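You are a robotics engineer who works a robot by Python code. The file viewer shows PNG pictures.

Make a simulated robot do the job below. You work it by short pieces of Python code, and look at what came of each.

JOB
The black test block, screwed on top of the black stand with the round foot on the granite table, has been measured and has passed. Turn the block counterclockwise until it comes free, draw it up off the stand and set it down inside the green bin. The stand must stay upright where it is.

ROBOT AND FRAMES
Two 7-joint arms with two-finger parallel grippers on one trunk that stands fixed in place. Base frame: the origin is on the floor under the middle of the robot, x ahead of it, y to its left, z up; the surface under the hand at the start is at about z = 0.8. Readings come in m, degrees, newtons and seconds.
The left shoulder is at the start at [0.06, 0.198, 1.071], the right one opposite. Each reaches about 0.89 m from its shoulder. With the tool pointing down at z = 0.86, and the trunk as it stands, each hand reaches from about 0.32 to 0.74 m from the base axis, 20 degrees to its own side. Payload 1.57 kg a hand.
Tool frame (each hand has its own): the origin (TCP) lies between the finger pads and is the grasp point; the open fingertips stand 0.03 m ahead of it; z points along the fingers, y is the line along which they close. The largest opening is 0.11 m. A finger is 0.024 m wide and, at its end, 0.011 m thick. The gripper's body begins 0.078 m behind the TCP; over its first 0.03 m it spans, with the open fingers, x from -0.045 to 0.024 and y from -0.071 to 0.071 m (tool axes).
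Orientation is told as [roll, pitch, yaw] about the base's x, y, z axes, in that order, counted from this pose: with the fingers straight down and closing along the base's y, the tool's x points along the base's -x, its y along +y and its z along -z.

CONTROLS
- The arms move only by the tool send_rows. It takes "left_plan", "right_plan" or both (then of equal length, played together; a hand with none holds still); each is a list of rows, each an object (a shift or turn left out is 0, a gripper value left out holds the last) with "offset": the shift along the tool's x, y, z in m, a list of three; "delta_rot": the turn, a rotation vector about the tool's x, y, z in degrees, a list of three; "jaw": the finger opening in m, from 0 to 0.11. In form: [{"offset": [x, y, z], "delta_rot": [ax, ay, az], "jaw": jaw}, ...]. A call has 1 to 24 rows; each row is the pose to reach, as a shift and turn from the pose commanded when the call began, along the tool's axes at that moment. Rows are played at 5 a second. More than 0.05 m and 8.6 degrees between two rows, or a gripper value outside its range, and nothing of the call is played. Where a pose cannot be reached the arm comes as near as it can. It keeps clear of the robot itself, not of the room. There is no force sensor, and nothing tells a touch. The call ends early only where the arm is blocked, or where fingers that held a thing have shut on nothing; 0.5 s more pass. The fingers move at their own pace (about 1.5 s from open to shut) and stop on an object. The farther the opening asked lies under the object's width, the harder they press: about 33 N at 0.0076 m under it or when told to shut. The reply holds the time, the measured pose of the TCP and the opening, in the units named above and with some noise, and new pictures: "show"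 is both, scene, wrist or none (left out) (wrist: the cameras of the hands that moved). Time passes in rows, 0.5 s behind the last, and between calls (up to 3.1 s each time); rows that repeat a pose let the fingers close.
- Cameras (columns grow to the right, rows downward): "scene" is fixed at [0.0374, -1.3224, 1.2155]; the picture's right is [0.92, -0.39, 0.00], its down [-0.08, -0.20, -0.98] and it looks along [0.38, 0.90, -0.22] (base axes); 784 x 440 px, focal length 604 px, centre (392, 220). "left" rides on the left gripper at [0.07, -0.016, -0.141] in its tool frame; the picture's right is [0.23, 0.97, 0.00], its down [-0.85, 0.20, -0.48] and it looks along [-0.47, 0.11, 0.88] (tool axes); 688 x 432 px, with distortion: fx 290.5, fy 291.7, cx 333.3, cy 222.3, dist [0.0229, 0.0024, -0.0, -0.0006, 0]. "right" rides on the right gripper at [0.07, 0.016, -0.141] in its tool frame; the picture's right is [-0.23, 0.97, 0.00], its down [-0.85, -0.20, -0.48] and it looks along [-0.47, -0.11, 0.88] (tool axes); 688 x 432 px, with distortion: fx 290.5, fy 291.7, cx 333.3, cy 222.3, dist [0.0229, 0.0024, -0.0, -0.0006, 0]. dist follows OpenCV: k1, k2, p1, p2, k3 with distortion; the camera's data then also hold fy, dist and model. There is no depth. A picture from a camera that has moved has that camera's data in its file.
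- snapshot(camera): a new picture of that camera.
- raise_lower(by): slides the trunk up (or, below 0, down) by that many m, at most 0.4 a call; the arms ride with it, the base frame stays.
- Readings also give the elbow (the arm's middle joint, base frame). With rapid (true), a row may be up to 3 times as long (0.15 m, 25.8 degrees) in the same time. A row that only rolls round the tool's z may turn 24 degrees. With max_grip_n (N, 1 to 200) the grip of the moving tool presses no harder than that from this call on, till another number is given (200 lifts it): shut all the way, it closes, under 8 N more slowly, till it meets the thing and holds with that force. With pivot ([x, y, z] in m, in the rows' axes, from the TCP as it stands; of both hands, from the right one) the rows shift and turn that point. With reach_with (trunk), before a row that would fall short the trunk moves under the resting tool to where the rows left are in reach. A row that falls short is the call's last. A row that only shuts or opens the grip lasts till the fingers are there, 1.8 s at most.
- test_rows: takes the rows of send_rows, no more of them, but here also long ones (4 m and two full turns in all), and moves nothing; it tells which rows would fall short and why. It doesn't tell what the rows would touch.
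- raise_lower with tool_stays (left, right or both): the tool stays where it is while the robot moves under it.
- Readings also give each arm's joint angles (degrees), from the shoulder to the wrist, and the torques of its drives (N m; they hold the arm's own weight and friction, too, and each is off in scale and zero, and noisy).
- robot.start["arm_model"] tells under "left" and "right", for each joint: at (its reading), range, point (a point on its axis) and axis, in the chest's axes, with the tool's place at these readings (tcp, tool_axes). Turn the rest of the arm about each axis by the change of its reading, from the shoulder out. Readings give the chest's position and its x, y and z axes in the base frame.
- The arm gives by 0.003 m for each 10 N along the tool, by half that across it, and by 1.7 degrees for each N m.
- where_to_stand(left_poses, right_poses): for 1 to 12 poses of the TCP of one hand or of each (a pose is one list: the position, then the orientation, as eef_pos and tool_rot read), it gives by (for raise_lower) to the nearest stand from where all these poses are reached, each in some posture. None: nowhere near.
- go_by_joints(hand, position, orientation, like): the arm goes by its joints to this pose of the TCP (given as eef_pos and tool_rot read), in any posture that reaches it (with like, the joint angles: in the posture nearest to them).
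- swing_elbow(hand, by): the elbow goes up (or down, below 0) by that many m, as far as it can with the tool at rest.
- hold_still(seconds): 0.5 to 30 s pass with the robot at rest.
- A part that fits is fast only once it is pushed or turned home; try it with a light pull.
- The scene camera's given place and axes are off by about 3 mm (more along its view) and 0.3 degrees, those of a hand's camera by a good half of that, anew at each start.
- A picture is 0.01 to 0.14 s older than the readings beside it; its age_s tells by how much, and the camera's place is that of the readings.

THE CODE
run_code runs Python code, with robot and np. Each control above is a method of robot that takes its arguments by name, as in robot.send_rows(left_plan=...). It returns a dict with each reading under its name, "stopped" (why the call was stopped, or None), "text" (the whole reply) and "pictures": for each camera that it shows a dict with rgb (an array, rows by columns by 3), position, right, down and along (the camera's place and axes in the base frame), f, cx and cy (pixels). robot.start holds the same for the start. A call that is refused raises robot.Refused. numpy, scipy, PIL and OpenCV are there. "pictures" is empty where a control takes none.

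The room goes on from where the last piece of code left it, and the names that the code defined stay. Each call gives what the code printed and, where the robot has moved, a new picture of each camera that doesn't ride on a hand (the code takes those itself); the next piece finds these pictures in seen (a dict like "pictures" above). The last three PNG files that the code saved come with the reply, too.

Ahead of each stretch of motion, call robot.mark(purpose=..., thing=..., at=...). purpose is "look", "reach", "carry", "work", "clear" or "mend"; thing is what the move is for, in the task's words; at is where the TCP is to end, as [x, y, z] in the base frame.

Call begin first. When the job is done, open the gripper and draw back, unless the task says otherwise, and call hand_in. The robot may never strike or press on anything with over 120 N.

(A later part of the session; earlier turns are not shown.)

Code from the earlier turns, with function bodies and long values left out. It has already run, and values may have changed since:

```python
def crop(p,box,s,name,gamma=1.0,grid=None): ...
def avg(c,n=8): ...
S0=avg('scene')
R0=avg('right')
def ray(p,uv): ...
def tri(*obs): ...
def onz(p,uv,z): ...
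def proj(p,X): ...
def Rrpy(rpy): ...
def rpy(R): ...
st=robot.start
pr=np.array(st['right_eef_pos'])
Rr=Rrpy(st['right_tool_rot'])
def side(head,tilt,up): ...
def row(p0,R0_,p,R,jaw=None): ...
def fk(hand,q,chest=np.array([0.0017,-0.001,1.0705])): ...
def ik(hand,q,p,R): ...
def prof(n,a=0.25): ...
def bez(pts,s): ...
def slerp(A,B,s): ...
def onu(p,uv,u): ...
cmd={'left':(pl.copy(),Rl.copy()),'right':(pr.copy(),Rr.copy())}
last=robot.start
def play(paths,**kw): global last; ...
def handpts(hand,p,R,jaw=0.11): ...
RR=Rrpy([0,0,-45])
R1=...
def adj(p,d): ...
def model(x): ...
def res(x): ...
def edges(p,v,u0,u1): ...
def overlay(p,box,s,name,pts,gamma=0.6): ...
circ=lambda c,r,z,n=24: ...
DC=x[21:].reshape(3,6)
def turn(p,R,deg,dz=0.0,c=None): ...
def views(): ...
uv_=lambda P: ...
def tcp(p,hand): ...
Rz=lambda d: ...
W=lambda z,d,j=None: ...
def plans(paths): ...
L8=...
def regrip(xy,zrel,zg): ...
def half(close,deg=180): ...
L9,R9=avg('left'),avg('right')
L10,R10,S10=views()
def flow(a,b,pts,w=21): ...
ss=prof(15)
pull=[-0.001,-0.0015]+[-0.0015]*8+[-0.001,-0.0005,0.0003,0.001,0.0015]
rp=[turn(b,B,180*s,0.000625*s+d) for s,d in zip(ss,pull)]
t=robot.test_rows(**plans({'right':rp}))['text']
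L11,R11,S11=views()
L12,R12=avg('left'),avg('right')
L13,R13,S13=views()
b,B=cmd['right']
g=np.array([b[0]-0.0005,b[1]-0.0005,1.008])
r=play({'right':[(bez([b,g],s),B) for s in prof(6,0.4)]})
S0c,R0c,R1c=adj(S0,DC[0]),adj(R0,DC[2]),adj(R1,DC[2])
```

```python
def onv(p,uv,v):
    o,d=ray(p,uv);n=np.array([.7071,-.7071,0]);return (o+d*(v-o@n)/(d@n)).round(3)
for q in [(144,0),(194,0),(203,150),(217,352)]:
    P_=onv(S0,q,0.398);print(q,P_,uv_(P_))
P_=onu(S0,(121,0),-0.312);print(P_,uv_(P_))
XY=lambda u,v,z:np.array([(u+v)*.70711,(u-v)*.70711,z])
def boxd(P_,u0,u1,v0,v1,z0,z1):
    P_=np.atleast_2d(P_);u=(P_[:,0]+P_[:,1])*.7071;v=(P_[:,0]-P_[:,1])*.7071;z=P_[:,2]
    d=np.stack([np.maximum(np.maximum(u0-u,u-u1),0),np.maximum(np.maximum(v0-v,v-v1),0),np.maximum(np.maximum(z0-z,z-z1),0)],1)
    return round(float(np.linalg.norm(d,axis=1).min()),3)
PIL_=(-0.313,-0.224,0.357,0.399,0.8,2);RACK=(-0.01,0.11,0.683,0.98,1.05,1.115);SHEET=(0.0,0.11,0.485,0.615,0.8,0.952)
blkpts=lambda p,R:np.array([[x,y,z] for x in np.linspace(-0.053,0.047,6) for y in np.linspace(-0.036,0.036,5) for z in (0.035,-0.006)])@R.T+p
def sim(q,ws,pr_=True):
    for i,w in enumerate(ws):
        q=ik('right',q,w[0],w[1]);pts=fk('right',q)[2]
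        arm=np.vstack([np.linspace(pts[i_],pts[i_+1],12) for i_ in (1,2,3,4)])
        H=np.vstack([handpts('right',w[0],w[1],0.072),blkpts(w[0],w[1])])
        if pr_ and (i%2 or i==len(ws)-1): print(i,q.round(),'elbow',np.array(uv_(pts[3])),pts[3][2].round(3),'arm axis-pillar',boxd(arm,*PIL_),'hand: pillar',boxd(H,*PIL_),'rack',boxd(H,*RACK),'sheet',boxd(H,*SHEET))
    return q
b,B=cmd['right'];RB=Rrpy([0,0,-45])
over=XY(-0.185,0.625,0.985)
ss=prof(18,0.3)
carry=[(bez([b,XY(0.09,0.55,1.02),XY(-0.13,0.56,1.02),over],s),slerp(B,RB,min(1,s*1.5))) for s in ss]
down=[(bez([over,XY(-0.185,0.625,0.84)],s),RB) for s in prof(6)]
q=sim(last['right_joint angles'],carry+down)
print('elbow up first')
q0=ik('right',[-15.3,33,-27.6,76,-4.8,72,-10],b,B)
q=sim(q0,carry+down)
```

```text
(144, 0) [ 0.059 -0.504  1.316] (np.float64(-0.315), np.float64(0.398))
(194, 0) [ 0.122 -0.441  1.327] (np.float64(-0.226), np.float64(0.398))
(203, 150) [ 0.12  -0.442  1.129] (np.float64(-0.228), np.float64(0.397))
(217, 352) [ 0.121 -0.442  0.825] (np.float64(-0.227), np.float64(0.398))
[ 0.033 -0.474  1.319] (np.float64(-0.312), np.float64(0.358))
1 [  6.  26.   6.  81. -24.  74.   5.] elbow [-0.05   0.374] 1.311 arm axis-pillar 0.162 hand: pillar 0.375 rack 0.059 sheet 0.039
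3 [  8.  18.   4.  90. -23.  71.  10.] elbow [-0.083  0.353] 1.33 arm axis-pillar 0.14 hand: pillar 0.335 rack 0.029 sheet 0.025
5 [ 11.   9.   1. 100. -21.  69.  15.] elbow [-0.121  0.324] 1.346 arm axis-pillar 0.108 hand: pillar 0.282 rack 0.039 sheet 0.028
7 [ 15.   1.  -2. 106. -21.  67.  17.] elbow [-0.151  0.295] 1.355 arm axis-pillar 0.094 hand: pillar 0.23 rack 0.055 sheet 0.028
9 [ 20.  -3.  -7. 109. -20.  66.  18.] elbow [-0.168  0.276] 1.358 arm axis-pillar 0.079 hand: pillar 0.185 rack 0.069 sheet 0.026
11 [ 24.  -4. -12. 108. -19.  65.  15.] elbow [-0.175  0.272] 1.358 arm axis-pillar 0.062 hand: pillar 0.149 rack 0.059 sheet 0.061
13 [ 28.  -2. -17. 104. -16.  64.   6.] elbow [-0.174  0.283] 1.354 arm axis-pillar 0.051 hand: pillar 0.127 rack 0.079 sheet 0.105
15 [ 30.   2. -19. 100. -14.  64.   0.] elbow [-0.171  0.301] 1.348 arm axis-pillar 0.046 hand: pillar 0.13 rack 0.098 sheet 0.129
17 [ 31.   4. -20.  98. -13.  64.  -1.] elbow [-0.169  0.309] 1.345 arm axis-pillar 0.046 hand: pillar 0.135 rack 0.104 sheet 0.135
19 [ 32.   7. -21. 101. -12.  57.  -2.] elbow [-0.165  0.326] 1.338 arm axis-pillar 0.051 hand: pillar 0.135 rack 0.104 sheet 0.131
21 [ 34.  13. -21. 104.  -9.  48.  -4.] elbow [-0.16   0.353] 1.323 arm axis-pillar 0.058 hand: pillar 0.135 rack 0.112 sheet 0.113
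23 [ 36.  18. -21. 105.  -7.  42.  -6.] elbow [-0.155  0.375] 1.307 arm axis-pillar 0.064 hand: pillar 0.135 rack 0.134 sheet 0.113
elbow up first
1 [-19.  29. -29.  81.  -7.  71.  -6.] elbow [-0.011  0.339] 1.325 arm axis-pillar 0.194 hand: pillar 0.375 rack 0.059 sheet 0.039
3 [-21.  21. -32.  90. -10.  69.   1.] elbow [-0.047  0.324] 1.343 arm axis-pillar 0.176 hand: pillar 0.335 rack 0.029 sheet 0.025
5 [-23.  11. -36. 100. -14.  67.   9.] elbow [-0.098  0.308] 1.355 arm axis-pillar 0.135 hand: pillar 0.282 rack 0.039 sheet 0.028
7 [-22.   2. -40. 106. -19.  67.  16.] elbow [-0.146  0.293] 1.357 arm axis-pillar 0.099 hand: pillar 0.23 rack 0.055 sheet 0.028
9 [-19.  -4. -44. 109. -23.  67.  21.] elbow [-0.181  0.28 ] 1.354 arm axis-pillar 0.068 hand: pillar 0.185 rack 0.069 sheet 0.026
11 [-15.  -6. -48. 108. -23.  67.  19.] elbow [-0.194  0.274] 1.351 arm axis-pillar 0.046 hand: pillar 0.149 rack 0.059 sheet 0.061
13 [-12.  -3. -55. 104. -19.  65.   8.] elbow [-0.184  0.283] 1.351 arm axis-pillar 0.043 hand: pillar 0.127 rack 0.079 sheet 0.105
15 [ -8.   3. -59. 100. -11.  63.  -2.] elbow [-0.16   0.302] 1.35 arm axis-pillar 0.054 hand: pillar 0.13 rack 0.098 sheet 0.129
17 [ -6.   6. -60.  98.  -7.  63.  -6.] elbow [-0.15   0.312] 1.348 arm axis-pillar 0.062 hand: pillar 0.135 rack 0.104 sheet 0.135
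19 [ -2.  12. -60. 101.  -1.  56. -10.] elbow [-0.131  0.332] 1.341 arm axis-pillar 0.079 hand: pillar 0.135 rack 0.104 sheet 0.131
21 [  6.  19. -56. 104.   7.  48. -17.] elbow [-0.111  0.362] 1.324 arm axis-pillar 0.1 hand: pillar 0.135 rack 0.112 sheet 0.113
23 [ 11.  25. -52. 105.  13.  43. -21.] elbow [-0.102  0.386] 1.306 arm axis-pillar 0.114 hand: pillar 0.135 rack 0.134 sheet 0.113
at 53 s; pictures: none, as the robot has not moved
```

```python
# how well does my IK predict the controller?
q=np.array([13.4,33.4,16.5,80.0,-31.1,71.0,56.9]);p_,R_=fk('right',q)[:2]
for d in np.linspace(0,60,13): q=ik('right',q,*turn(p_,R_,d))
print(q.round(1),'real 19.5 33.2 25 82 -35.7 71.8 0.1')
q=np.array([-15.3,34.8,-27.6,79.1,-4.8,66.5,169.5]);p_,R_=fk('right',q)[:2]
for d in np.linspace(0,180,37): q=ik('right',q,*turn(p_,R_,d))
print(q.round(1),'real 6.6 30.5 6.4 82.1 -25.1 69 3.2')
q=np.array(st['right_joint angles'])
for s in prof(24): q=ik('right',q,bez([pr,[0.44,-0.285,1.067],[0.582,-0.271,1.025]],s),slerp(Rr,RR,s))
print(q.round(1),'real 12.1 30.6 18.8 72.9 -29.8 80.9 55')
def swivel(q):
    pts=fk('right',q)[2];S_,E_,W_=pts[1],pts[3],pts[5];n=(W_-S_)/np.linalg.norm(W_-S_)
    up=np.array([0,0,1.])-n[2]*n;up/=np.linalg.norm(up);lf=np.cross(up,n)
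    return np.degrees(np.arctan2((E_-S_)@lf,(E_-S_)@up))
def setsw(q,p,R,target):
    q=ik('right',q,p,R)
    for i in range(400):
        e=target-swivel(q)
        if abs(e)<0.3:break
        pp,RR_,pts,axs=fk('right',q);J=np.vstack([np.cross(axs,pp-pts).T,axs.T]);nv=np.linalg.svd(J)[2][-1]
        if (swivel(q+0.1*nv)-swivel(q))*e<0:nv=-nv
        q=ik('right',q+nv*0.7,p,R)
    return q
qn=np.array(last['right_joint angles']);print('swivel now',swivel(qn))
def jsim(qa,qb,n=6):
    for s in np.linspace(0,1,n+1)[1:]:
        q=qa+(qb-qa)*s;p,R,pts,_=fk('right',q)
        arm=np.vstack([np.linspace(pts[i_],pts[i_+1],12) for i_ in (1,2,3,4)]);H=np.vstack([handpts('right',p,R,0.072),blkpts(p,R)])
        print('  J',np.array(uv_(p)),p[2].round(3),rpy(R).round(),'arm',boxd(arm,*PIL_),'rack',boxd(H,*RACK),'sheet',boxd(H,*SHEET),'low',H[:,2].min().round(3))
for sw in (0,8,15):
    qe=setsw(sim(qn,carry,False),over,RB,sw);pts=fk('right',qe)[2]
    print('end',sw,qe.round(),boxd(np.vstack([np.linspace(pts[i_],pts[i_+1],12) for i_ in (1,2,3,4)]),*PIL_))
for um,vm in ((-0.03,0.575),(-0.05,0.59)):
    mid=XY(um,vm,1.02)
    c1=[(bez([b,XY(0.12,0.55,1.02),mid],s),slerp(B,RB,min(1,s*1.3))) for s in prof(12,0.3)]
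    print('mid',um,vm);qm=sim(qn,c1);print(swivel(qm))
    qe=setsw(sim(qm,[(bez([mid,over],s),RB) for s in prof(8)],False),over+[0,0,0.01],RB,6);print(qe.round());jsim(qm,qe);sim(qe,down)
```

```text
[ 20.9  33.3  26.6  82.2 -36.5  72.    0.1] real 19.5 33.2 25 82 -35.7 71.8 0.1
[  6.6  31.9   6.1  80.5 -25.   69.5   3.2] real 6.6 30.5 6.4 82.1 -25.1 69 3.2
[ 15.6  32.1  23.9  72.3 -32.7  81.5  56.2] real 12.1 30.6 18.8 72.9 -29.8 80.9 55
swivel now -24.855293482141708
end 0 [-19.  11. -77.  98.   0.  63. -11.] 0.082
end 8 [-23.  17. -86.  98.   8.  63. -18.] 0.106
end 15 [-23.  23. -91.  98.  16.  64. -23.] 0.125
mid -0.03 0.575
1 [  5.  26.   6.  82. -23.  74.   7.] elbow [-0.052  0.372] 1.313 arm axis-pillar 0.161 hand: pillar 0.375 rack 0.058 sheet 0.038
3 [  6.  18.   3.  91. -22.  71.  18.] elbow [-0.083  0.35 ] 1.332 arm axis-pillar 0.141 hand: pillar 0.343 rack 0.033 sheet 0.027
5 [  8.  10.   0.  99. -21.  70.  27.] elbow [-0.113  0.327] 1.345 arm axis-pillar 0.115 hand: pillar 0.304 rack 0.051 sheet 0.03
7 [ 11.   4.  -3. 104. -21.  69.  35.] elbow [-0.14   0.305] 1.353 arm axis-pillar 0.099 hand: pillar 0.25 rack 0.066 sheet 0.032
9 [ 14.  -1.  -6. 107. -20.  68.  31.] elbow [-0.159  0.287] 1.357 arm axis-pillar 0.088 hand: pillar 0.209 rack 0.064 sheet 0.033
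11 [ 16.  -2.  -8. 107. -20.  68.  27.] elbow [-0.165  0.281] 1.357 arm axis-pillar 0.082 hand: pillar 0.194 rack 0.06 sheet 0.033
-20.597466455932928
[-25.  16. -86.  97.   6.  64. -16.]
  J [-0.05   0.581] 0.999 [  2.   3. -45.] arm 0.078 rack 0.05 sheet 0.017 low 0.959
  J [-0.072  0.588] 0.982 [  3.   6. -45.] arm 0.08 rack 0.038 sheet 0.023 low 0.94
  J [-0.097  0.595] 0.971 [  3.   6. -45.] arm 0.085 rack 0.036 sheet 0.048 low 0.929
  J [-0.124  0.604] 0.969 [  3.   6. -45.] arm 0.092 rack 0.053 sheet 0.073 low 0.927
  J [-0.154  0.614] 0.976 [  2.   4. -45.] arm 0.096 rack 0.077 sheet 0.104 low 0.937
  J [-0.185  0.625] 0.995 [ -0.  -0. -45.] arm 0.1 rack 0.104 sheet 0.138 low 0.96
1 [-14.  20. -77. 101.  11.  57. -20.] elbow [-0.09   0.341] 1.338 arm axis-pillar 0.113 hand: pillar 0.135 rack 0.104 sheet 0.131
3 [ -3.  25. -69. 104.  18.  49. -25.] elbow [-0.078  0.369] 1.318 arm axis-pillar 0.129 hand: pillar 0.135 rack 0.112 sheet 0.113
5 [  4.  30. -63. 105.  23.  44. -29.] elbow [-0.073  0.392] 1.299 arm axis-pillar 0.139 hand: pillar 0.135 rack 0.134 sheet 0.113
mid -0.05 0.59
1 [  5.  26.   6.  82. -23.  74.   7.] elbow [-0.052  0.372] 1.313 arm axis-pillar 0.161 hand: pillar 0.375 rack 0.058 sheet 0.038
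3 [  6.  18.   3.  91. -22.  71.  18.] elbow [-0.083  0.35 ] 1.332 arm axis-pillar 0.14 hand: pillar 0.342 rack 0.031 sheet 0.027
5 [  9.  10.   0.  98. -21.  70.  26.] elbow [-0.115  0.327] 1.345 arm axis-pillar 0.113 hand: pillar 0.302 rack 0.047 sheet 0.03
7 [ 12.   4.  -3. 103. -21.  69.  33.] elbow [-0.141  0.306] 1.352 arm axis-pillar 0.098 hand: pillar 0.247 rack 0.059 sheet 0.032
9 [ 16.  -0.  -8. 105. -20.  68.  27.] elbow [-0.159  0.29 ] 1.355 arm axis-pillar 0.085 hand: pillar 0.207 rack 0.052 sheet 0.033
11 [ 18.  -1. -10. 104. -19.  68.  23.] elbow [-0.164  0.287] 1.356 arm axis-pillar 0.078 hand: pillar 0.195 rack 0.047 sheet 0.036
-19.6833076434577
[-25.  16. -86.  97.   6.  64. -16.]
  J [-0.068  0.593] 0.999 [  2.   3. -45.] arm 0.076 rack 0.039 sheet 0.027 low 0.96
  J [-0.087  0.597] 0.983 [  3.   5. -45.] arm 0.078 rack 0.032 sheet 0.039 low 0.942
  J [-0.109  0.602] 0.973 [  3.   6. -45.] arm 0.085 rack 0.04 sheet 0.06 low 0.931
  J [-0.133  0.608] 0.971 [  2.   5. -45.] arm 0.09 rack 0.059 sheet 0.082 low 0.93
  J [-0.158  0.616] 0.978 [  2.   3. -45.] arm 0.095 rack 0.08 sheet 0.108 low 0.939
  J [-0.185  0.625] 0.995 [ -0.  -0. -45.] arm 0.1 rack 0.104 sheet 0.138 low 0.96
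1 [-13.  20. -77. 101.  11.  57. -20.] elbow [-0.09   0.341] 1.338 arm axis-pillar 0.113 hand: pillar 0.135 rack 0.104 sheet 0.131
3 [ -3.  25. -69. 104.  18.  49. -25.] elbow [-0.079  0.369] 1.318 arm axis-pillar 0.128 hand: pillar 0.135 rack 0.112 sheet 0.113
5 [  4.  30. -63. 105.  23.  44. -29.] elbow [-0.073  0.392] 1.299 arm axis-pillar 0.139 hand: pillar 0.135 rack 0.134 sheet 0.113
at 53 s; pictures: none, as the robot has not moved
```

```python
def mins(q,ws):
    out=[]
    for w in ws:
        q=ik('right',q,w[0],w[1]);pts=fk('right',q)[2]
        arm=np.vstack([np.linspace(pts[i_],pts[i_+1],12) for i_ in (1,2,3,4)])
        H=np.vstack([handpts('right',w[0],w[1],0.072),blkpts(w[0],w[1])])
        out.append([boxd(arm,*PIL_),boxd(pts[3],*PIL_),boxd(H,*RACK),boxd(H,*SHEET),81-q[5]])
    return np.min(out,0).round(3),q.round(),round(swivel(q))
for sw in (-25,-8,0,10,20):
  q0=setsw(qn,b,B,sw)
  for v1,v2,ue in ((0.56,0.60,-0.178),(0.57,0.63,-0.178),(0.585,0.63,-0.178)):
    over=XY(ue,0.625,0.98)
    carry=[(bez([b,XY(0.13,v1,1.008),XY(-0.07,v2,1.012),over],s),slerp(B,RB,min(1,(i+1)/7))) for i,s in enumerate(prof(18,0.4))]
    down=[(bez([over,XY(ue,0.625,0.84)],s),RB) for s in prof(6)]
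    print(sw,q0.round(),v1,v2,mins(q0,carry+down))
for um,vm in ((-0.03,0.6),):
    mid=XY(um,vm,1.005)
    c1=[(bez([b,XY(0.12,0.56,1.01),mid],s),slerp(B,RB,min(1,s*1.3))) for s in prof(12,0.3)]
    print('mid',mins(qn,c1));qm=setsw(sim(qn,c1,False),mid,RB,0);print(qm.round(),mins(qm,[(bez([mid,over],s),RB) for s in prof(8)]+down))
for sw in (10,20):
    tgt=XY(0.19,0.575,1.03);qe=setsw(qn,tgt,RB,sw);print(sw,qe.round());jsim(qn,qe)
```

```text
-25 [  5.  29.   7.  77. -24.  76.   2.] 0.56 0.6 (array([0.049, 0.066, 0.034, 0.016, 5.817]), array([ 34.,  18., -22., 105.,  -7.,  42.,  -5.]), -5)
-25 [  5.  29.   7.  77. -24.  76.   2.] 0.57 0.63 (array([0.049, 0.065, 0.02 , 0.016, 5.796]), array([ 35.,  18., -21., 105.,  -8.,  42.,  -4.]), -5)
-25 [  5.  29.   7.  77. -24.  76.   2.] 0.585 0.63 (array([0.049, 0.065, 0.018, 0.016, 5.765]), array([ 36.,  18., -20., 105.,  -8.,  42.,  -4.]), -5)
-8 [-16.  31. -24.  77.  -8.  73.  -7.] 0.56 0.6 (array([0.062, 0.085, 0.034, 0.016, 8.48 ]), array([ 13.,  24., -49., 105.,  10.,  42., -18.]), 7)
-8 [-16.  31. -24.  77.  -8.  73.  -7.] 0.57 0.63 (array([0.061, 0.084, 0.02 , 0.016, 8.458]), array([ 14.,  23., -47., 105.,   9.,  42., -17.]), 6)
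-8 [-16.  31. -24.  77.  -8.  73.  -7.] 0.585 0.63 (array([0.061, 0.083, 0.018, 0.016, 8.426]), array([ 14.,  23., -47., 105.,   9.,  42., -17.]), 6)
0 [-24.  34. -38.  77.  -0.  72. -13.] 0.56 0.6 (array([0.075, 0.092, 0.034, 0.016, 8.778]), array([  7.,  27., -57., 105.,  17.,  43., -23.]), 11)
0 [-24.  34. -38.  77.  -0.  72. -13.] 0.57 0.63 (array([0.073, 0.095, 0.02 , 0.016, 8.755]), array([  8.,  26., -55., 105.,  16.,  43., -22.]), 11)
0 [-24.  34. -38.  77.  -0.  72. -13.] 0.585 0.63 (array([0.072, 0.095, 0.018, 0.016, 8.721]), array([  8.,  26., -55., 105.,  15.,  43., -22.]), 10)
10 [-32.  38. -52.  77.  10.  73. -19.] 0.56 0.6 (array([0.09 , 0.113, 0.034, 0.016, 8.157]), array([  5.,  28., -60., 105.,  20.,  44., -25.]), 14)
10 [-32.  38. -52.  77.  10.  73. -19.] 0.57 0.63 (array([0.092, 0.116, 0.02 , 0.016, 8.133]), array([  5.,  29., -60., 105.,  20.,  44., -26.]), 14)
10 [-32.  38. -52.  77.  10.  73. -19.] 0.585 0.63 (array([0.092, 0.116, 0.018, 0.016, 8.096]), array([  5.,  29., -60., 105.,  20.,  44., -26.]), 14)
20 [-38.  44. -63.  77.  20.  74. -25.] 0.56 0.6 (array([0.115, 0.142, 0.034, 0.016, 6.468]), array([  2.,  31., -64., 105.,  25.,  45., -29.]), 17)
20 [-38.  44. -63.  77.  20.  74. -25.] 0.57 0.63 (array([0.12 , 0.148, 0.02 , 0.016, 6.443]), array([  2.,  32., -65., 105.,  26.,  45., -30.]), 18)
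20 [-38.  44. -63.  77.  20.  74. -25.] 0.585 0.63 (array([0.121, 0.149, 0.018, 0.016, 6.407]), array([  2.,  32., -66., 105.,  26.,  45., -30.]), 18)
mid (array([0.085, 0.089, 0.027, 0.018, 5.891]), array([ 18.,   3.,  -9., 103., -19.,  66.,  25.]), -19)
[-48.  16. -86. 103.  -0.  64.   9.] (array([9.2000e-02, 1.1600e-01, 2.9000e-02, 1.7000e-02, 1.7261e+01]), array([  5.,  29., -60., 105.,  20.,  44., -26.]), 14)
10 [-41.  33. -60.  84.   9.  73.  30.]
  J [0.213 0.584] 0.998 [-0.  2. -2.] arm 0.178 rack 0.072 sheet 0.045 low 0.96
  J [0.208 0.577] 0.991 [ -1.   4. -10.] arm 0.188 rack 0.072 sheet 0.04 low 0.952
  J [0.203 0.573] 0.991 [ -2.   5. -19.] arm 0.197 rack 0.063 sheet 0.038 low 0.951
  J [0.198 0.571] 0.997 [ -2.   4. -27.] arm 0.205 rack 0.057 sheet 0.04 low 0.958
  J [0.193 0.572] 1.01 [ -2.   2. -36.] arm 0.212 rack 0.057 sheet 0.046 low 0.972
  J [0.19  0.575] 1.03 [  0.  -0. -45.] arm 0.215 rack 0.064 sheet 0.058 low 0.995
20 [-46.  40. -71.  84.  19.  75.  23.]
  J [0.211 0.58 ] 0.988 [ 0.  4. -2.] arm 0.181 rack 0.072 sheet 0.041 low 0.949
  J [0.204 0.571] 0.975 [ -0.   7. -10.] arm 0.193 rack 0.072 sheet 0.036 low 0.934
  J [0.198 0.566] 0.973 [ -2.   8. -18.] arm 0.203 rack 0.062 sheet 0.032 low 0.93
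  J [0.193 0.566] 0.981 [ -3.   7. -27.] arm 0.212 rack 0.055 sheet 0.032 low 0.938
  J [0.19 0.57] 1.0 [ -2.   4. -36.] arm 0.215 rack 0.056 sheet 0.037 low 0.96
  J [0.19  0.575] 1.03 [  0.  -0. -45.] arm 0.215 rack 0.064 sheet 0.058 low 0.995
at 53 s; pictures: none, as the robot has not moved
```

```python
over=XY(-0.178,0.625,0.985)
robot.mark(purpose='carry',thing='black test block to the green bin (elbow up first, to clear the column)',at=XY(-0.188,0.625,0.839).tolist())
r=robot.swing_elbow(hand='right',by=0.03);last=r;print(r['text'])
qn=np.array(r['right_joint angles']);print(swivel(qn))
b,B=cmd['right']
carry=[(bez([b,XY(0.13,0.56,1.02),XY(-0.07,0.60,1.018),over],s),slerp(B,RB,min(1,(i+1)/7))) for i,s in enumerate(prof(18,0.4))]
down=[(bez([over,XY(-0.188,0.625,0.84)],s),RB) for s in prof(6)]
print(mins(qn,carry+down))
```

```text
t: 54.4
left_eef_pos: [0.5737, -0.2656, 0.8893]
left_tool_rot: [1.3, 85.1, 116.2]
left_opening: 0.0166
left_joint angles: [-9.0, 71.9, 17.0, 91.0, 126.1, 43.6, -4.3]
left_joint torques: [-6.01, -16.59, 5.46, -3.88, 0.16, 1.21, 0.0]
left_elbow: [0.3586, 0.1688, 1.1489]
right_eef_pos: [0.5754, -0.2683, 1.0075]
right_tool_rot: [0.0, 0.0, 5.0]
right_opening: 0.0719
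right_joint angles: [-22.5, 32.3, -33.8, 77.2, -2.7, 72.5, -10.9]
right_joint torques: [-5.86, -15.63, 0.66, -10.26, -0.14, 0.09, -0.01]
right_elbow: [0.2419, -0.2312, 1.3175]
trunk travel left (down, up): [-0.519, 0.071]
chest position: [0.0029, -0.0015, 1.0697]
chest axes: [[1.0, -0.0001, -0.0027], [0.0001, 1.0, 0.0007], [0.0027, -0.0007, 1.0]]
-2.7569728978212495
(array([0.069, 0.089, 0.034, 0.023, 8.72 ]), array([ 10.,  26., -55., 105.,  16.,  43., -24.]), 11)
at 54 s; pictures: scene
```

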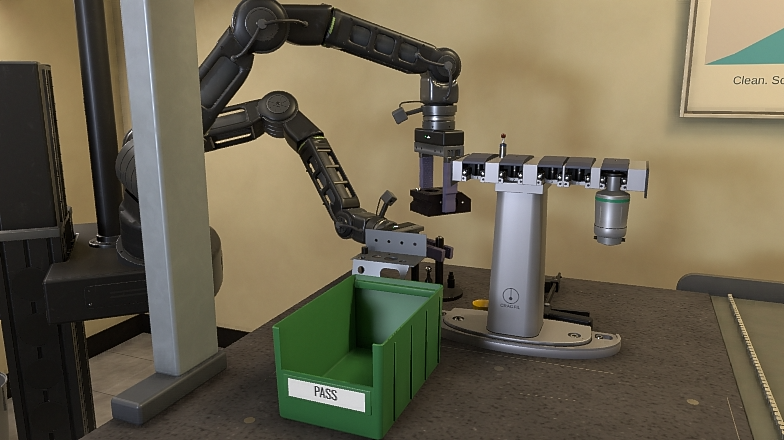

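```python
a,A=cmd['left']
back=a-0.12*A[:,2]+[0,0,0.02]
lp=[(a,A,0.055)]*5+[(bez([a,a-0.07*A[:,2],back],s),A,0.055) for s in prof(13,0.4)]
t=robot.test_rows(**plans({'left':lp,'right':carry}))['text'];print(t)
t2=robot.test_rows(**plans({'right':carry+down}))['text'];print(t2)
assert 'every row' in t and 'every row' in t2
robot.mark(purpose='carry',thing='black test block to the green bin',at=XY(-0.188,0.625,0.839).tolist())
r=play({'left':lp,'right':carry})
L15,R15,S15=avg('left'),avg('right'),avg('scene')
crop(L15,(0,0,688,432),2,'a.png',0.7,20)
rim=[XY(u,v,0.924) for u in np.linspace(-0.311,-0.082,12) for v in (0.554,0.702)]+[XY(u,v,0.924) for v in np.linspace(0.554,0.702,8) for u in (-0.311,-0.082)]
foot=[XY(-0.188+du,0.625+dv,0.804) for du in (-0.036,0,0.036) for dv in (-0.047,0.053)]
overlay(adj(R15,DC[2]),(0,0,688,432),2,'b.png',rim+foot,0.7)
crop(S15,(230,140,480,440),4,'c.png',0.7,20)
print(uv_(np.array(r['right_eef_pos'])),uv_(np.array(r['right_elbow'])))
```

```text
every row is in reach
every row is in reach
t: 58.6
left_eef_pos: [0.5232, -0.1568, 0.9197]
left_tool_rot: [1.5, 85.1, 116.1]
left_opening: 0.0553
left_joint angles: [1.4, 55.0, 14.7, 115.2, 121.6, 51.3, -6.1]
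left_joint torques: [-5.25, -14.48, 5.3, -3.55, -0.09, 1.48, 0.04]
left_elbow: [0.331, 0.2472, 1.2125]
right_eef_pos: [0.3142, -0.5707, 0.9862]
right_tool_rot: [0.0, -0.1, -44.8]
right_opening: 0.0719
right_joint angles: [-15.2, 6.5, -68.7, 98.5, -6.7, 62.9, -5.7]
right_joint torques: [-2.68, -4.8, 1.32, -9.33, -0.11, 0.0, -0.02]
right_elbow: [0.1154, -0.3224, 1.3519]
left joints allow a turn about the tool's z of: [190.0, -260.0]
right joints allow a turn about the tool's z of: [220.0, -170.0]
trunk travel left (down, up): [-0.519, 0.071]
chest position: [0.0018, -0.0015, 1.0709]
chest axes: [[1.0, 0.0, -0.0016], [0.0, 1.0, 0.0015], [0.0016, -0.0015, 1.0]]
left cmd [ 0.5235 -0.157   0.9192] [ -0.  85. 115.]
right cmd [ 0.3161 -0.5678  0.985 ] [  0.   0. -45.]
(np.float64(-0.181), np.float64(0.626)) (np.float64(-0.146), np.float64(0.31))
at 59 s; pictures: scene, a.png, b.png, c.png
```

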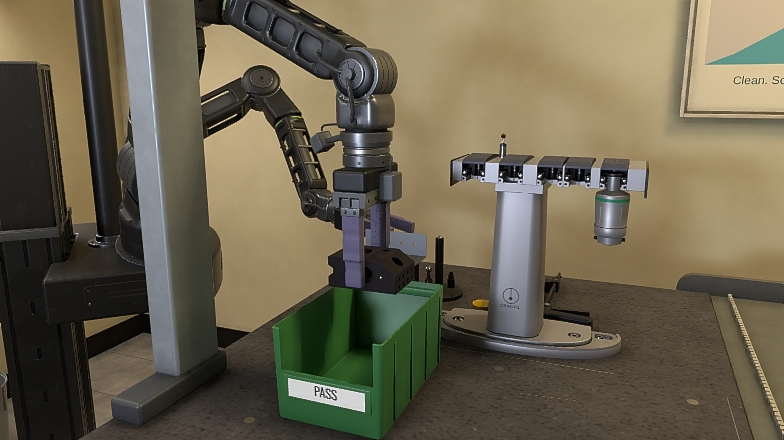

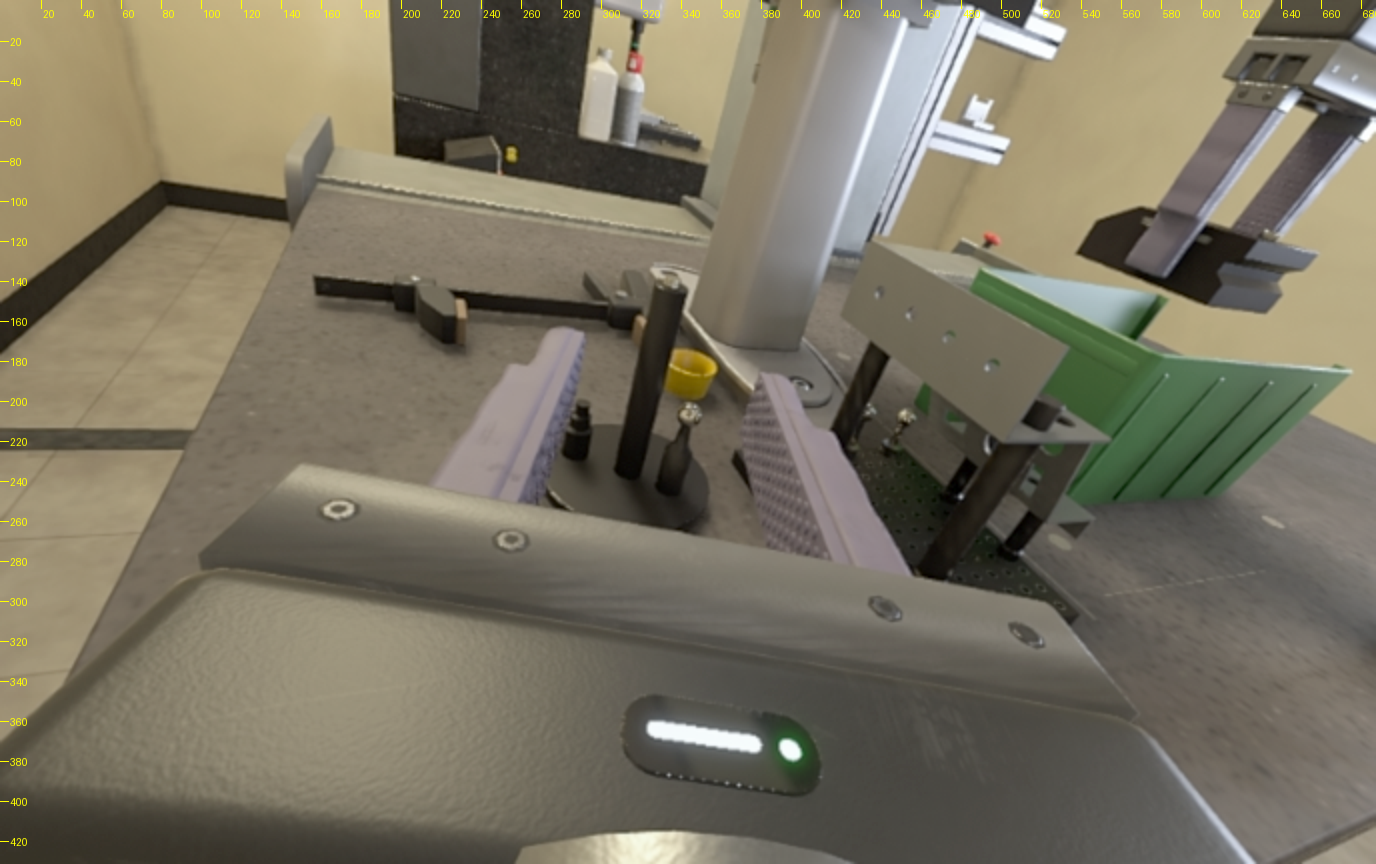

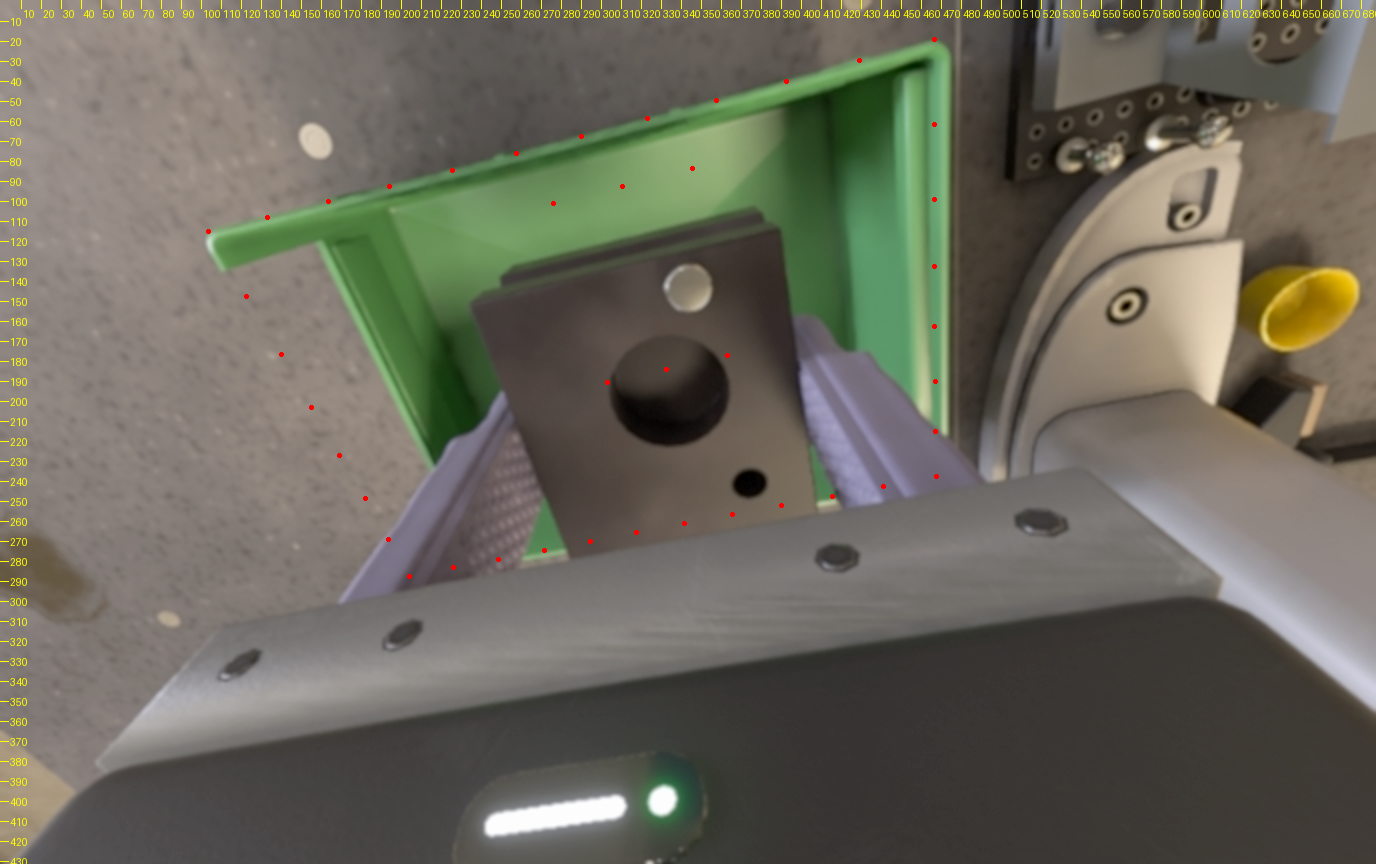

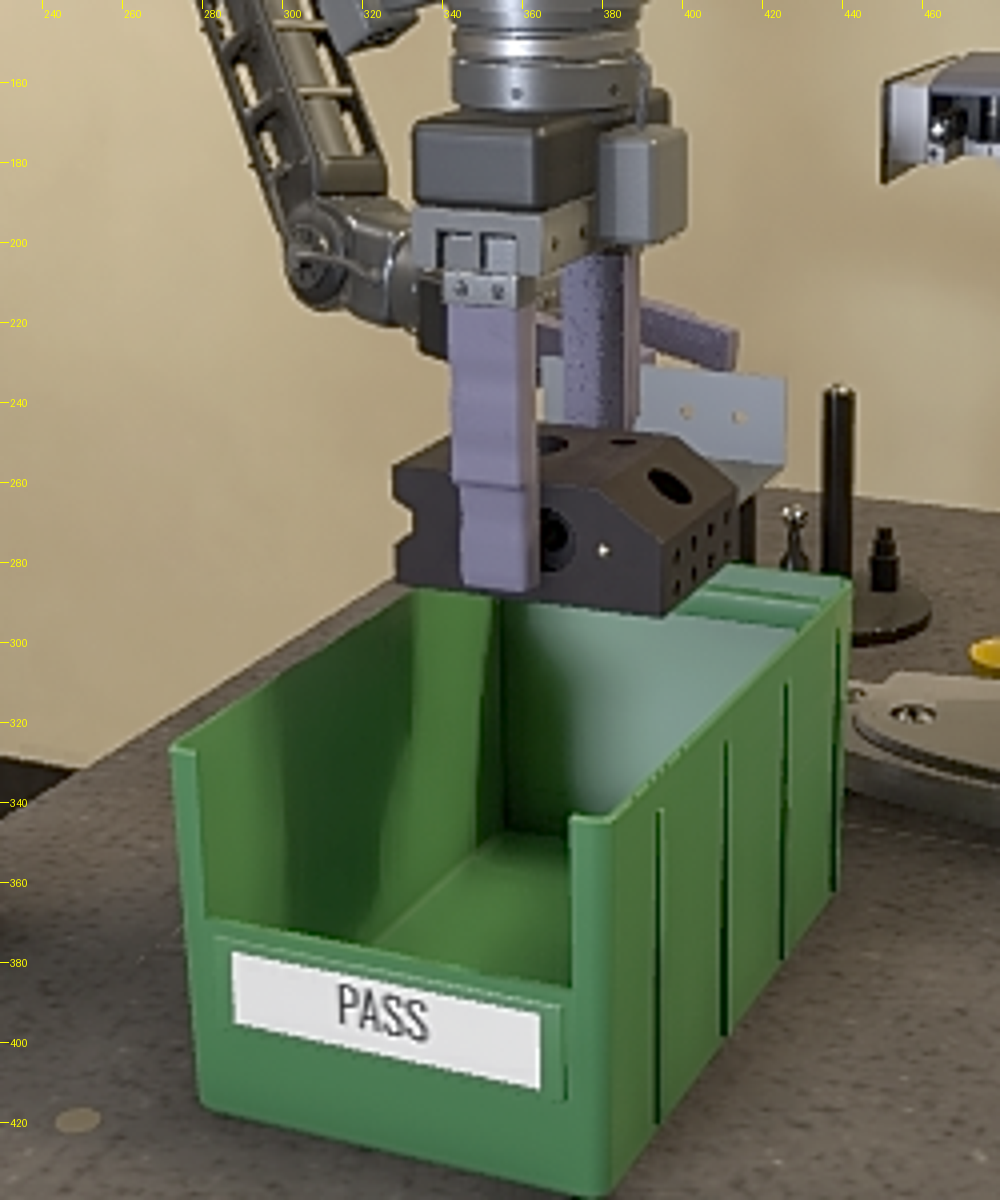

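```python
b,B=cmd['right']
g=XY(-0.186,0.625,0.835)
fr=[0.05,0.17,0.34,0.52,0.68,0.81,0.90,0.955,0.985,1.0]
down=[(bez([b,g],s),B) for s in fr]
print(mins(np.array(last['right_joint angles']),down))
robot.mark(purpose='carry',thing='black test block: set down inside the green bin',at=g.tolist())
r=play({'right':down})
R16,S16=avg('right'),avg('scene')
crop(R16,(0,0,688,432),2,'b.png',0.7,20);crop(S16,(230,200,480,440),4,'c.png',0.6,20)
print(flow(R15,R16,[(344,144),(375,242),(335,220)],21))
```

```text
(array([ 0.075,  0.097,  0.097,  0.112, 19.462]), array([ 10.,  27., -55., 105.,  17.,  43., -24.]), 11)
t: 60.9
left_eef_pos: [0.5229, -0.1566, 0.9198]
left_tool_rot: [1.6, 85.0, 116.4]
left_opening: 0.0553
left_joint angles: [1.3, 55.2, 14.7, 115.1, 121.6, 51.2, -6.1]
left_joint torques: [-5.66, -13.84, 5.36, -3.74, -0.03, 1.35, 0.05]
left_elbow: [0.337, 0.2458, 1.206]
right_eef_pos: [0.3122, -0.5736, 0.8413]
right_tool_rot: [0.0, -0.1, -44.9]
right_opening: 0.0718
right_joint angles: [9.3, 25.5, -54.8, 104.8, 15.0, 42.9, -22.8]
right_joint torques: [-1.3, -9.28, -0.61, -5.03, -0.07, -0.92, -0.26]
right_elbow: [0.2033, -0.3426, 1.3056]
right joints allow a turn about the tool's z of: [230.0, -170.0]
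trunk travel left (down, up): [-0.519, 0.071]
chest position: [0.002, -0.001, 1.0705]
chest axes: [[1.0, 0.0, -0.0013], [0.0, 1.0, 0.0004], [0.0013, -0.0004, 1.0]]
right cmd [ 0.3104 -0.5735  0.835 ] [  0.   0. -45.]
[[-0.11999999731779099, 0.9800000190734863], [0.6399999856948853, 1.2300000190734863], [0.8299999833106995, 0.6000000238418579]]
at 61 s; pictures: scene, b.png, c.png
```

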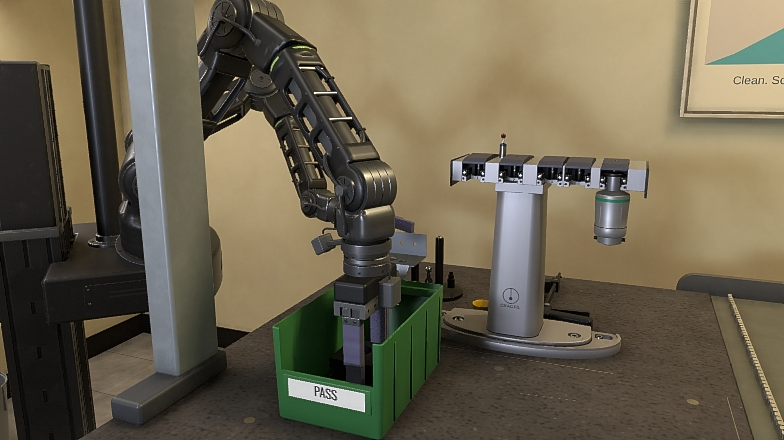

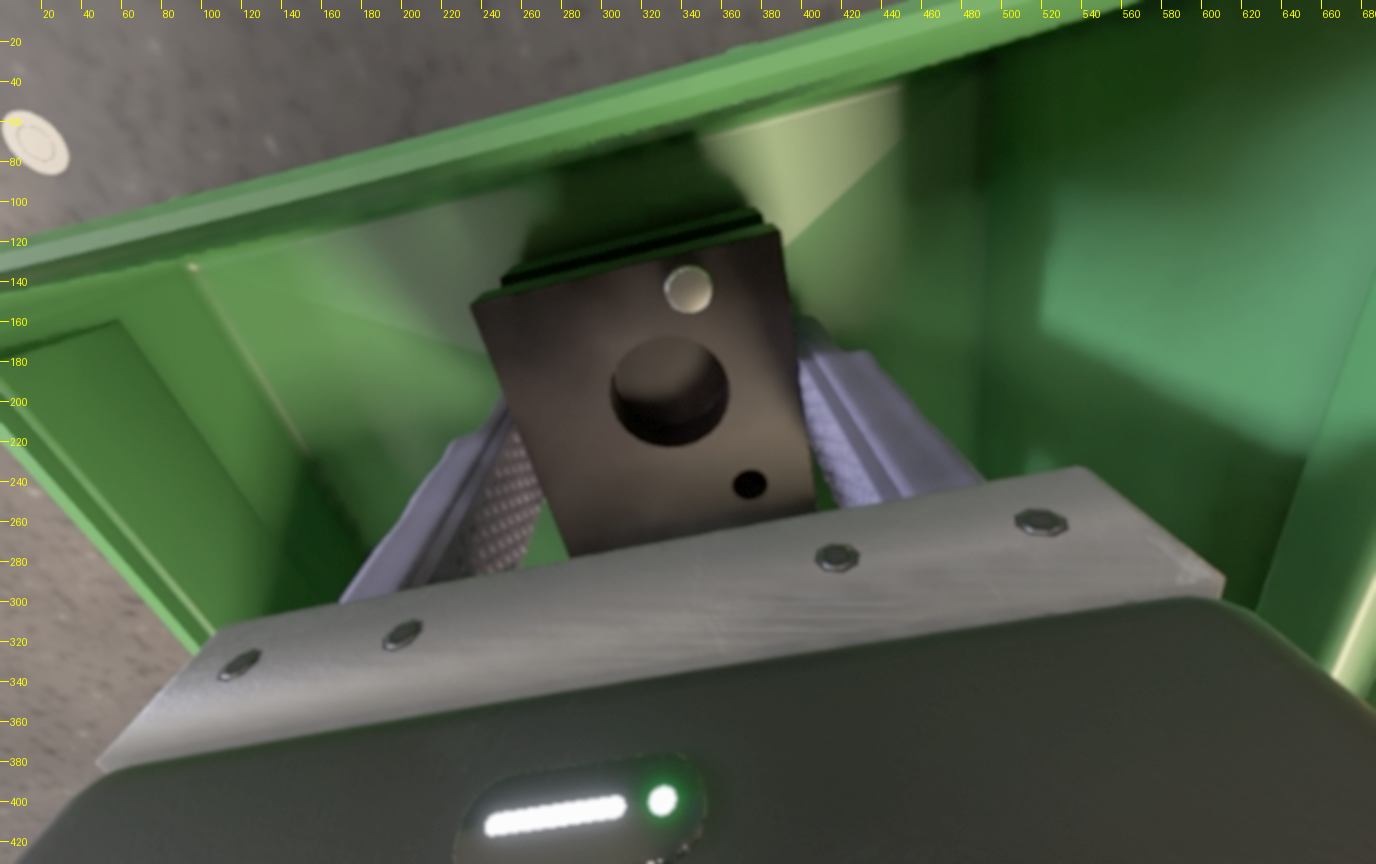

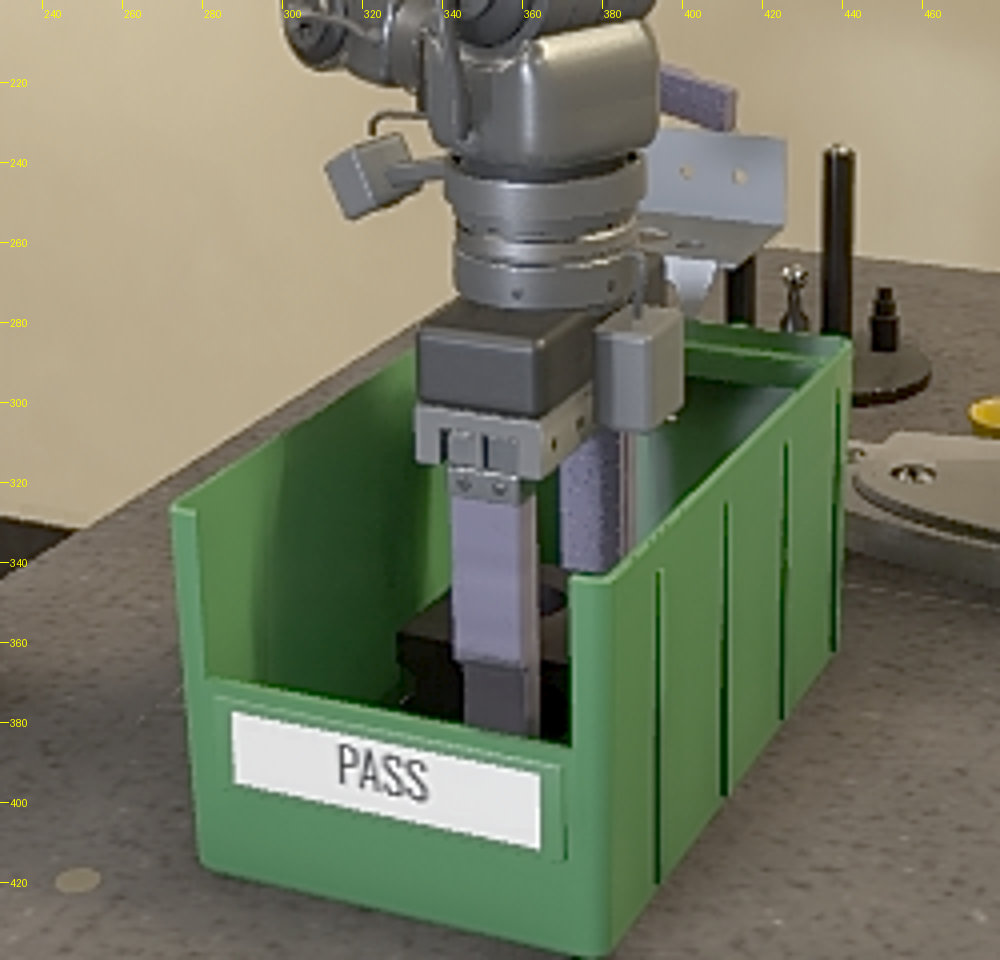

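```python
b,B=cmd['right']
b1=b+[0.001,0,0.004];top=XY(-0.165,0.625,1.03)
up=[(b1,B),(b1,B,0.096)]+[(bez([b1,b1+[0,0,0.12],top],s),B) for s in prof(8,0.35)]
m=mins(np.array(last['right_joint angles']),up);print(m);assert m[0][0]>0.065
robot.mark(purpose='clear',thing='black test block in the green bin',at=top.tolist())
r=play({'right':up})
L17,R17,S17=avg('left'),avg('right'),avg('scene')
crop(R17,(0,0,688,432),2,'a.png',0.7,20);crop(L17,(0,0,688,432),2,'b.png',0.7,20)
both=np.vstack([S0['rgb'][200:440,260:660],S17['rgb'][200:440,260:660]]);crop(both,(0,0,400,480),2.6,'c.png',0.7)
print('shift px (ball, peg, foot, bin, sheet, rack, cap):',flow(S0,S17,[(428,268),(450,278),(456,296),(325,393),(388,241),(503,140),(478,303)],11))
```

```text
(array([ 0.057,  0.086,  0.084,  0.113, 10.593]), array([-21.,   2., -68.,  94., -12.,  70.,   1.]), -13)
Traceback (most recent call last):
  File "code32", line 5, in <module>
    m=mins(np.array(last['right_joint angles']),up);print(m);assert m[0][0]>0.065
                                                                    ^^^^^^^^^^^^^
AssertionError
at 61 s; pictures: none, as the robot has not moved
```

```python
top=XY(-0.15,0.628,0.998)
up=[(b1,B),(b1,B,0.096)]+[(bez([b1,b1+[0,0,0.08],b1+[0,0,0.145],top],s),B) for s in prof(8,0.35)]
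m=mins(np.array(last['right_joint angles']),up);print(m,[(np.array(uv_(w[0])),w[0][2].round(3)) for w in up]);assert m[0][0]>0.065
robot.mark(purpose='clear',thing='black test block in the green bin',at=top.tolist())
r=play({'right':up})
L17,R17,S17=avg('left'),avg('right'),avg('scene')
crop(R17,(0,0,688,432),2,'a.png',0.7,20);crop(L17,(0,0,688,432),2,'b.png',0.7,20)
both=np.vstack([S0['rgb'][200:440,260:660],S17['rgb'][200:440,260:660]]);crop(both,(0,0,400,480),2.6,'c.png',0.7)
print('shift px (ball, peg, foot, bin, sheet, rack, cap):',flow(S0,S17,[(428,268),(450,278),(456,296),(325,393),(388,241),(503,140),(478,303)],11))
```

```text
(array([ 0.077,  0.097,  0.069,  0.104, 16.174]), array([-18.,   7., -67.,  97.,  -7.,  65.,  -1.]), -7) [(array([-0.185,  0.626]), np.float64(0.839)), (array([-0.185,  0.626]), np.float64(0.839)), (array([-0.185,  0.626]), np.float64(0.85)), (array([-0.185,  0.626]), np.float64(0.878)), (array([-0.184,  0.626]), np.float64(0.913)), (array([-0.181,  0.626]), np.float64(0.943)), (array([-0.175,  0.626]), np.float64(0.968)), (array([-0.165,  0.627]), np.float64(0.987)), (array([-0.155,  0.628]), np.float64(0.996)), (array([-0.15 ,  0.628]), np.float64(0.998))]
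t: 63.9
left_eef_pos: [0.5232, -0.1572, 0.9198]
left_tool_rot: [1.6, 85.0, 116.4]
left_opening: 0.0553
left_joint angles: [1.3, 55.1, 14.7, 115.1, 121.7, 51.2, -6.1]
left_joint torques: [-5.6, -14.59, 5.4, -3.31, 0.0, 1.43, -0.01]
left_elbow: [0.337, 0.2458, 1.206]
right_eef_pos: [0.3372, -0.5509, 0.9967]
right_tool_rot: [0.0, -0.1, -44.9]
right_opening: 0.0961
right_joint angles: [-16.3, 5.6, -64.5, 98.0, -9.3, 64.8, 0.2]
right_joint torques: [-1.83, -3.26, 1.6, -7.73, 0.0, 0.13, -0.11]
right_elbow: [0.1136, -0.3187, 1.3504]
right joints allow a turn about the tool's z of: [210.0, -170.0]
trunk travel left (down, up): [-0.519, 0.071]
chest position: [0.0024, -0.0013, 1.0712]
chest axes: [[1.0, 0.0, -0.0015], [0.0, 1.0, 0.001], [0.0015, -0.001, 1.0]]
right cmd [ 0.338  -0.5501  0.998 ] [  0.   0. -45.]
shift px (ball, peg, foot, bin, sheet, rack, cap): [[-0.7099999785423279, -0.7900000214576721], [0.10000000149011612, -0.3100000023841858], [-0.4099999964237213, -0.029999999329447746], [0.009999999776482582, 0.009999999776482582], [12.380000114440918, -107.4800033569336], [-0.019999999552965164, 0.0], [0.11999999731779099, -0.03999999910593033]]
at 64 s; pictures: scene, a.png, b.png, c.png
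```

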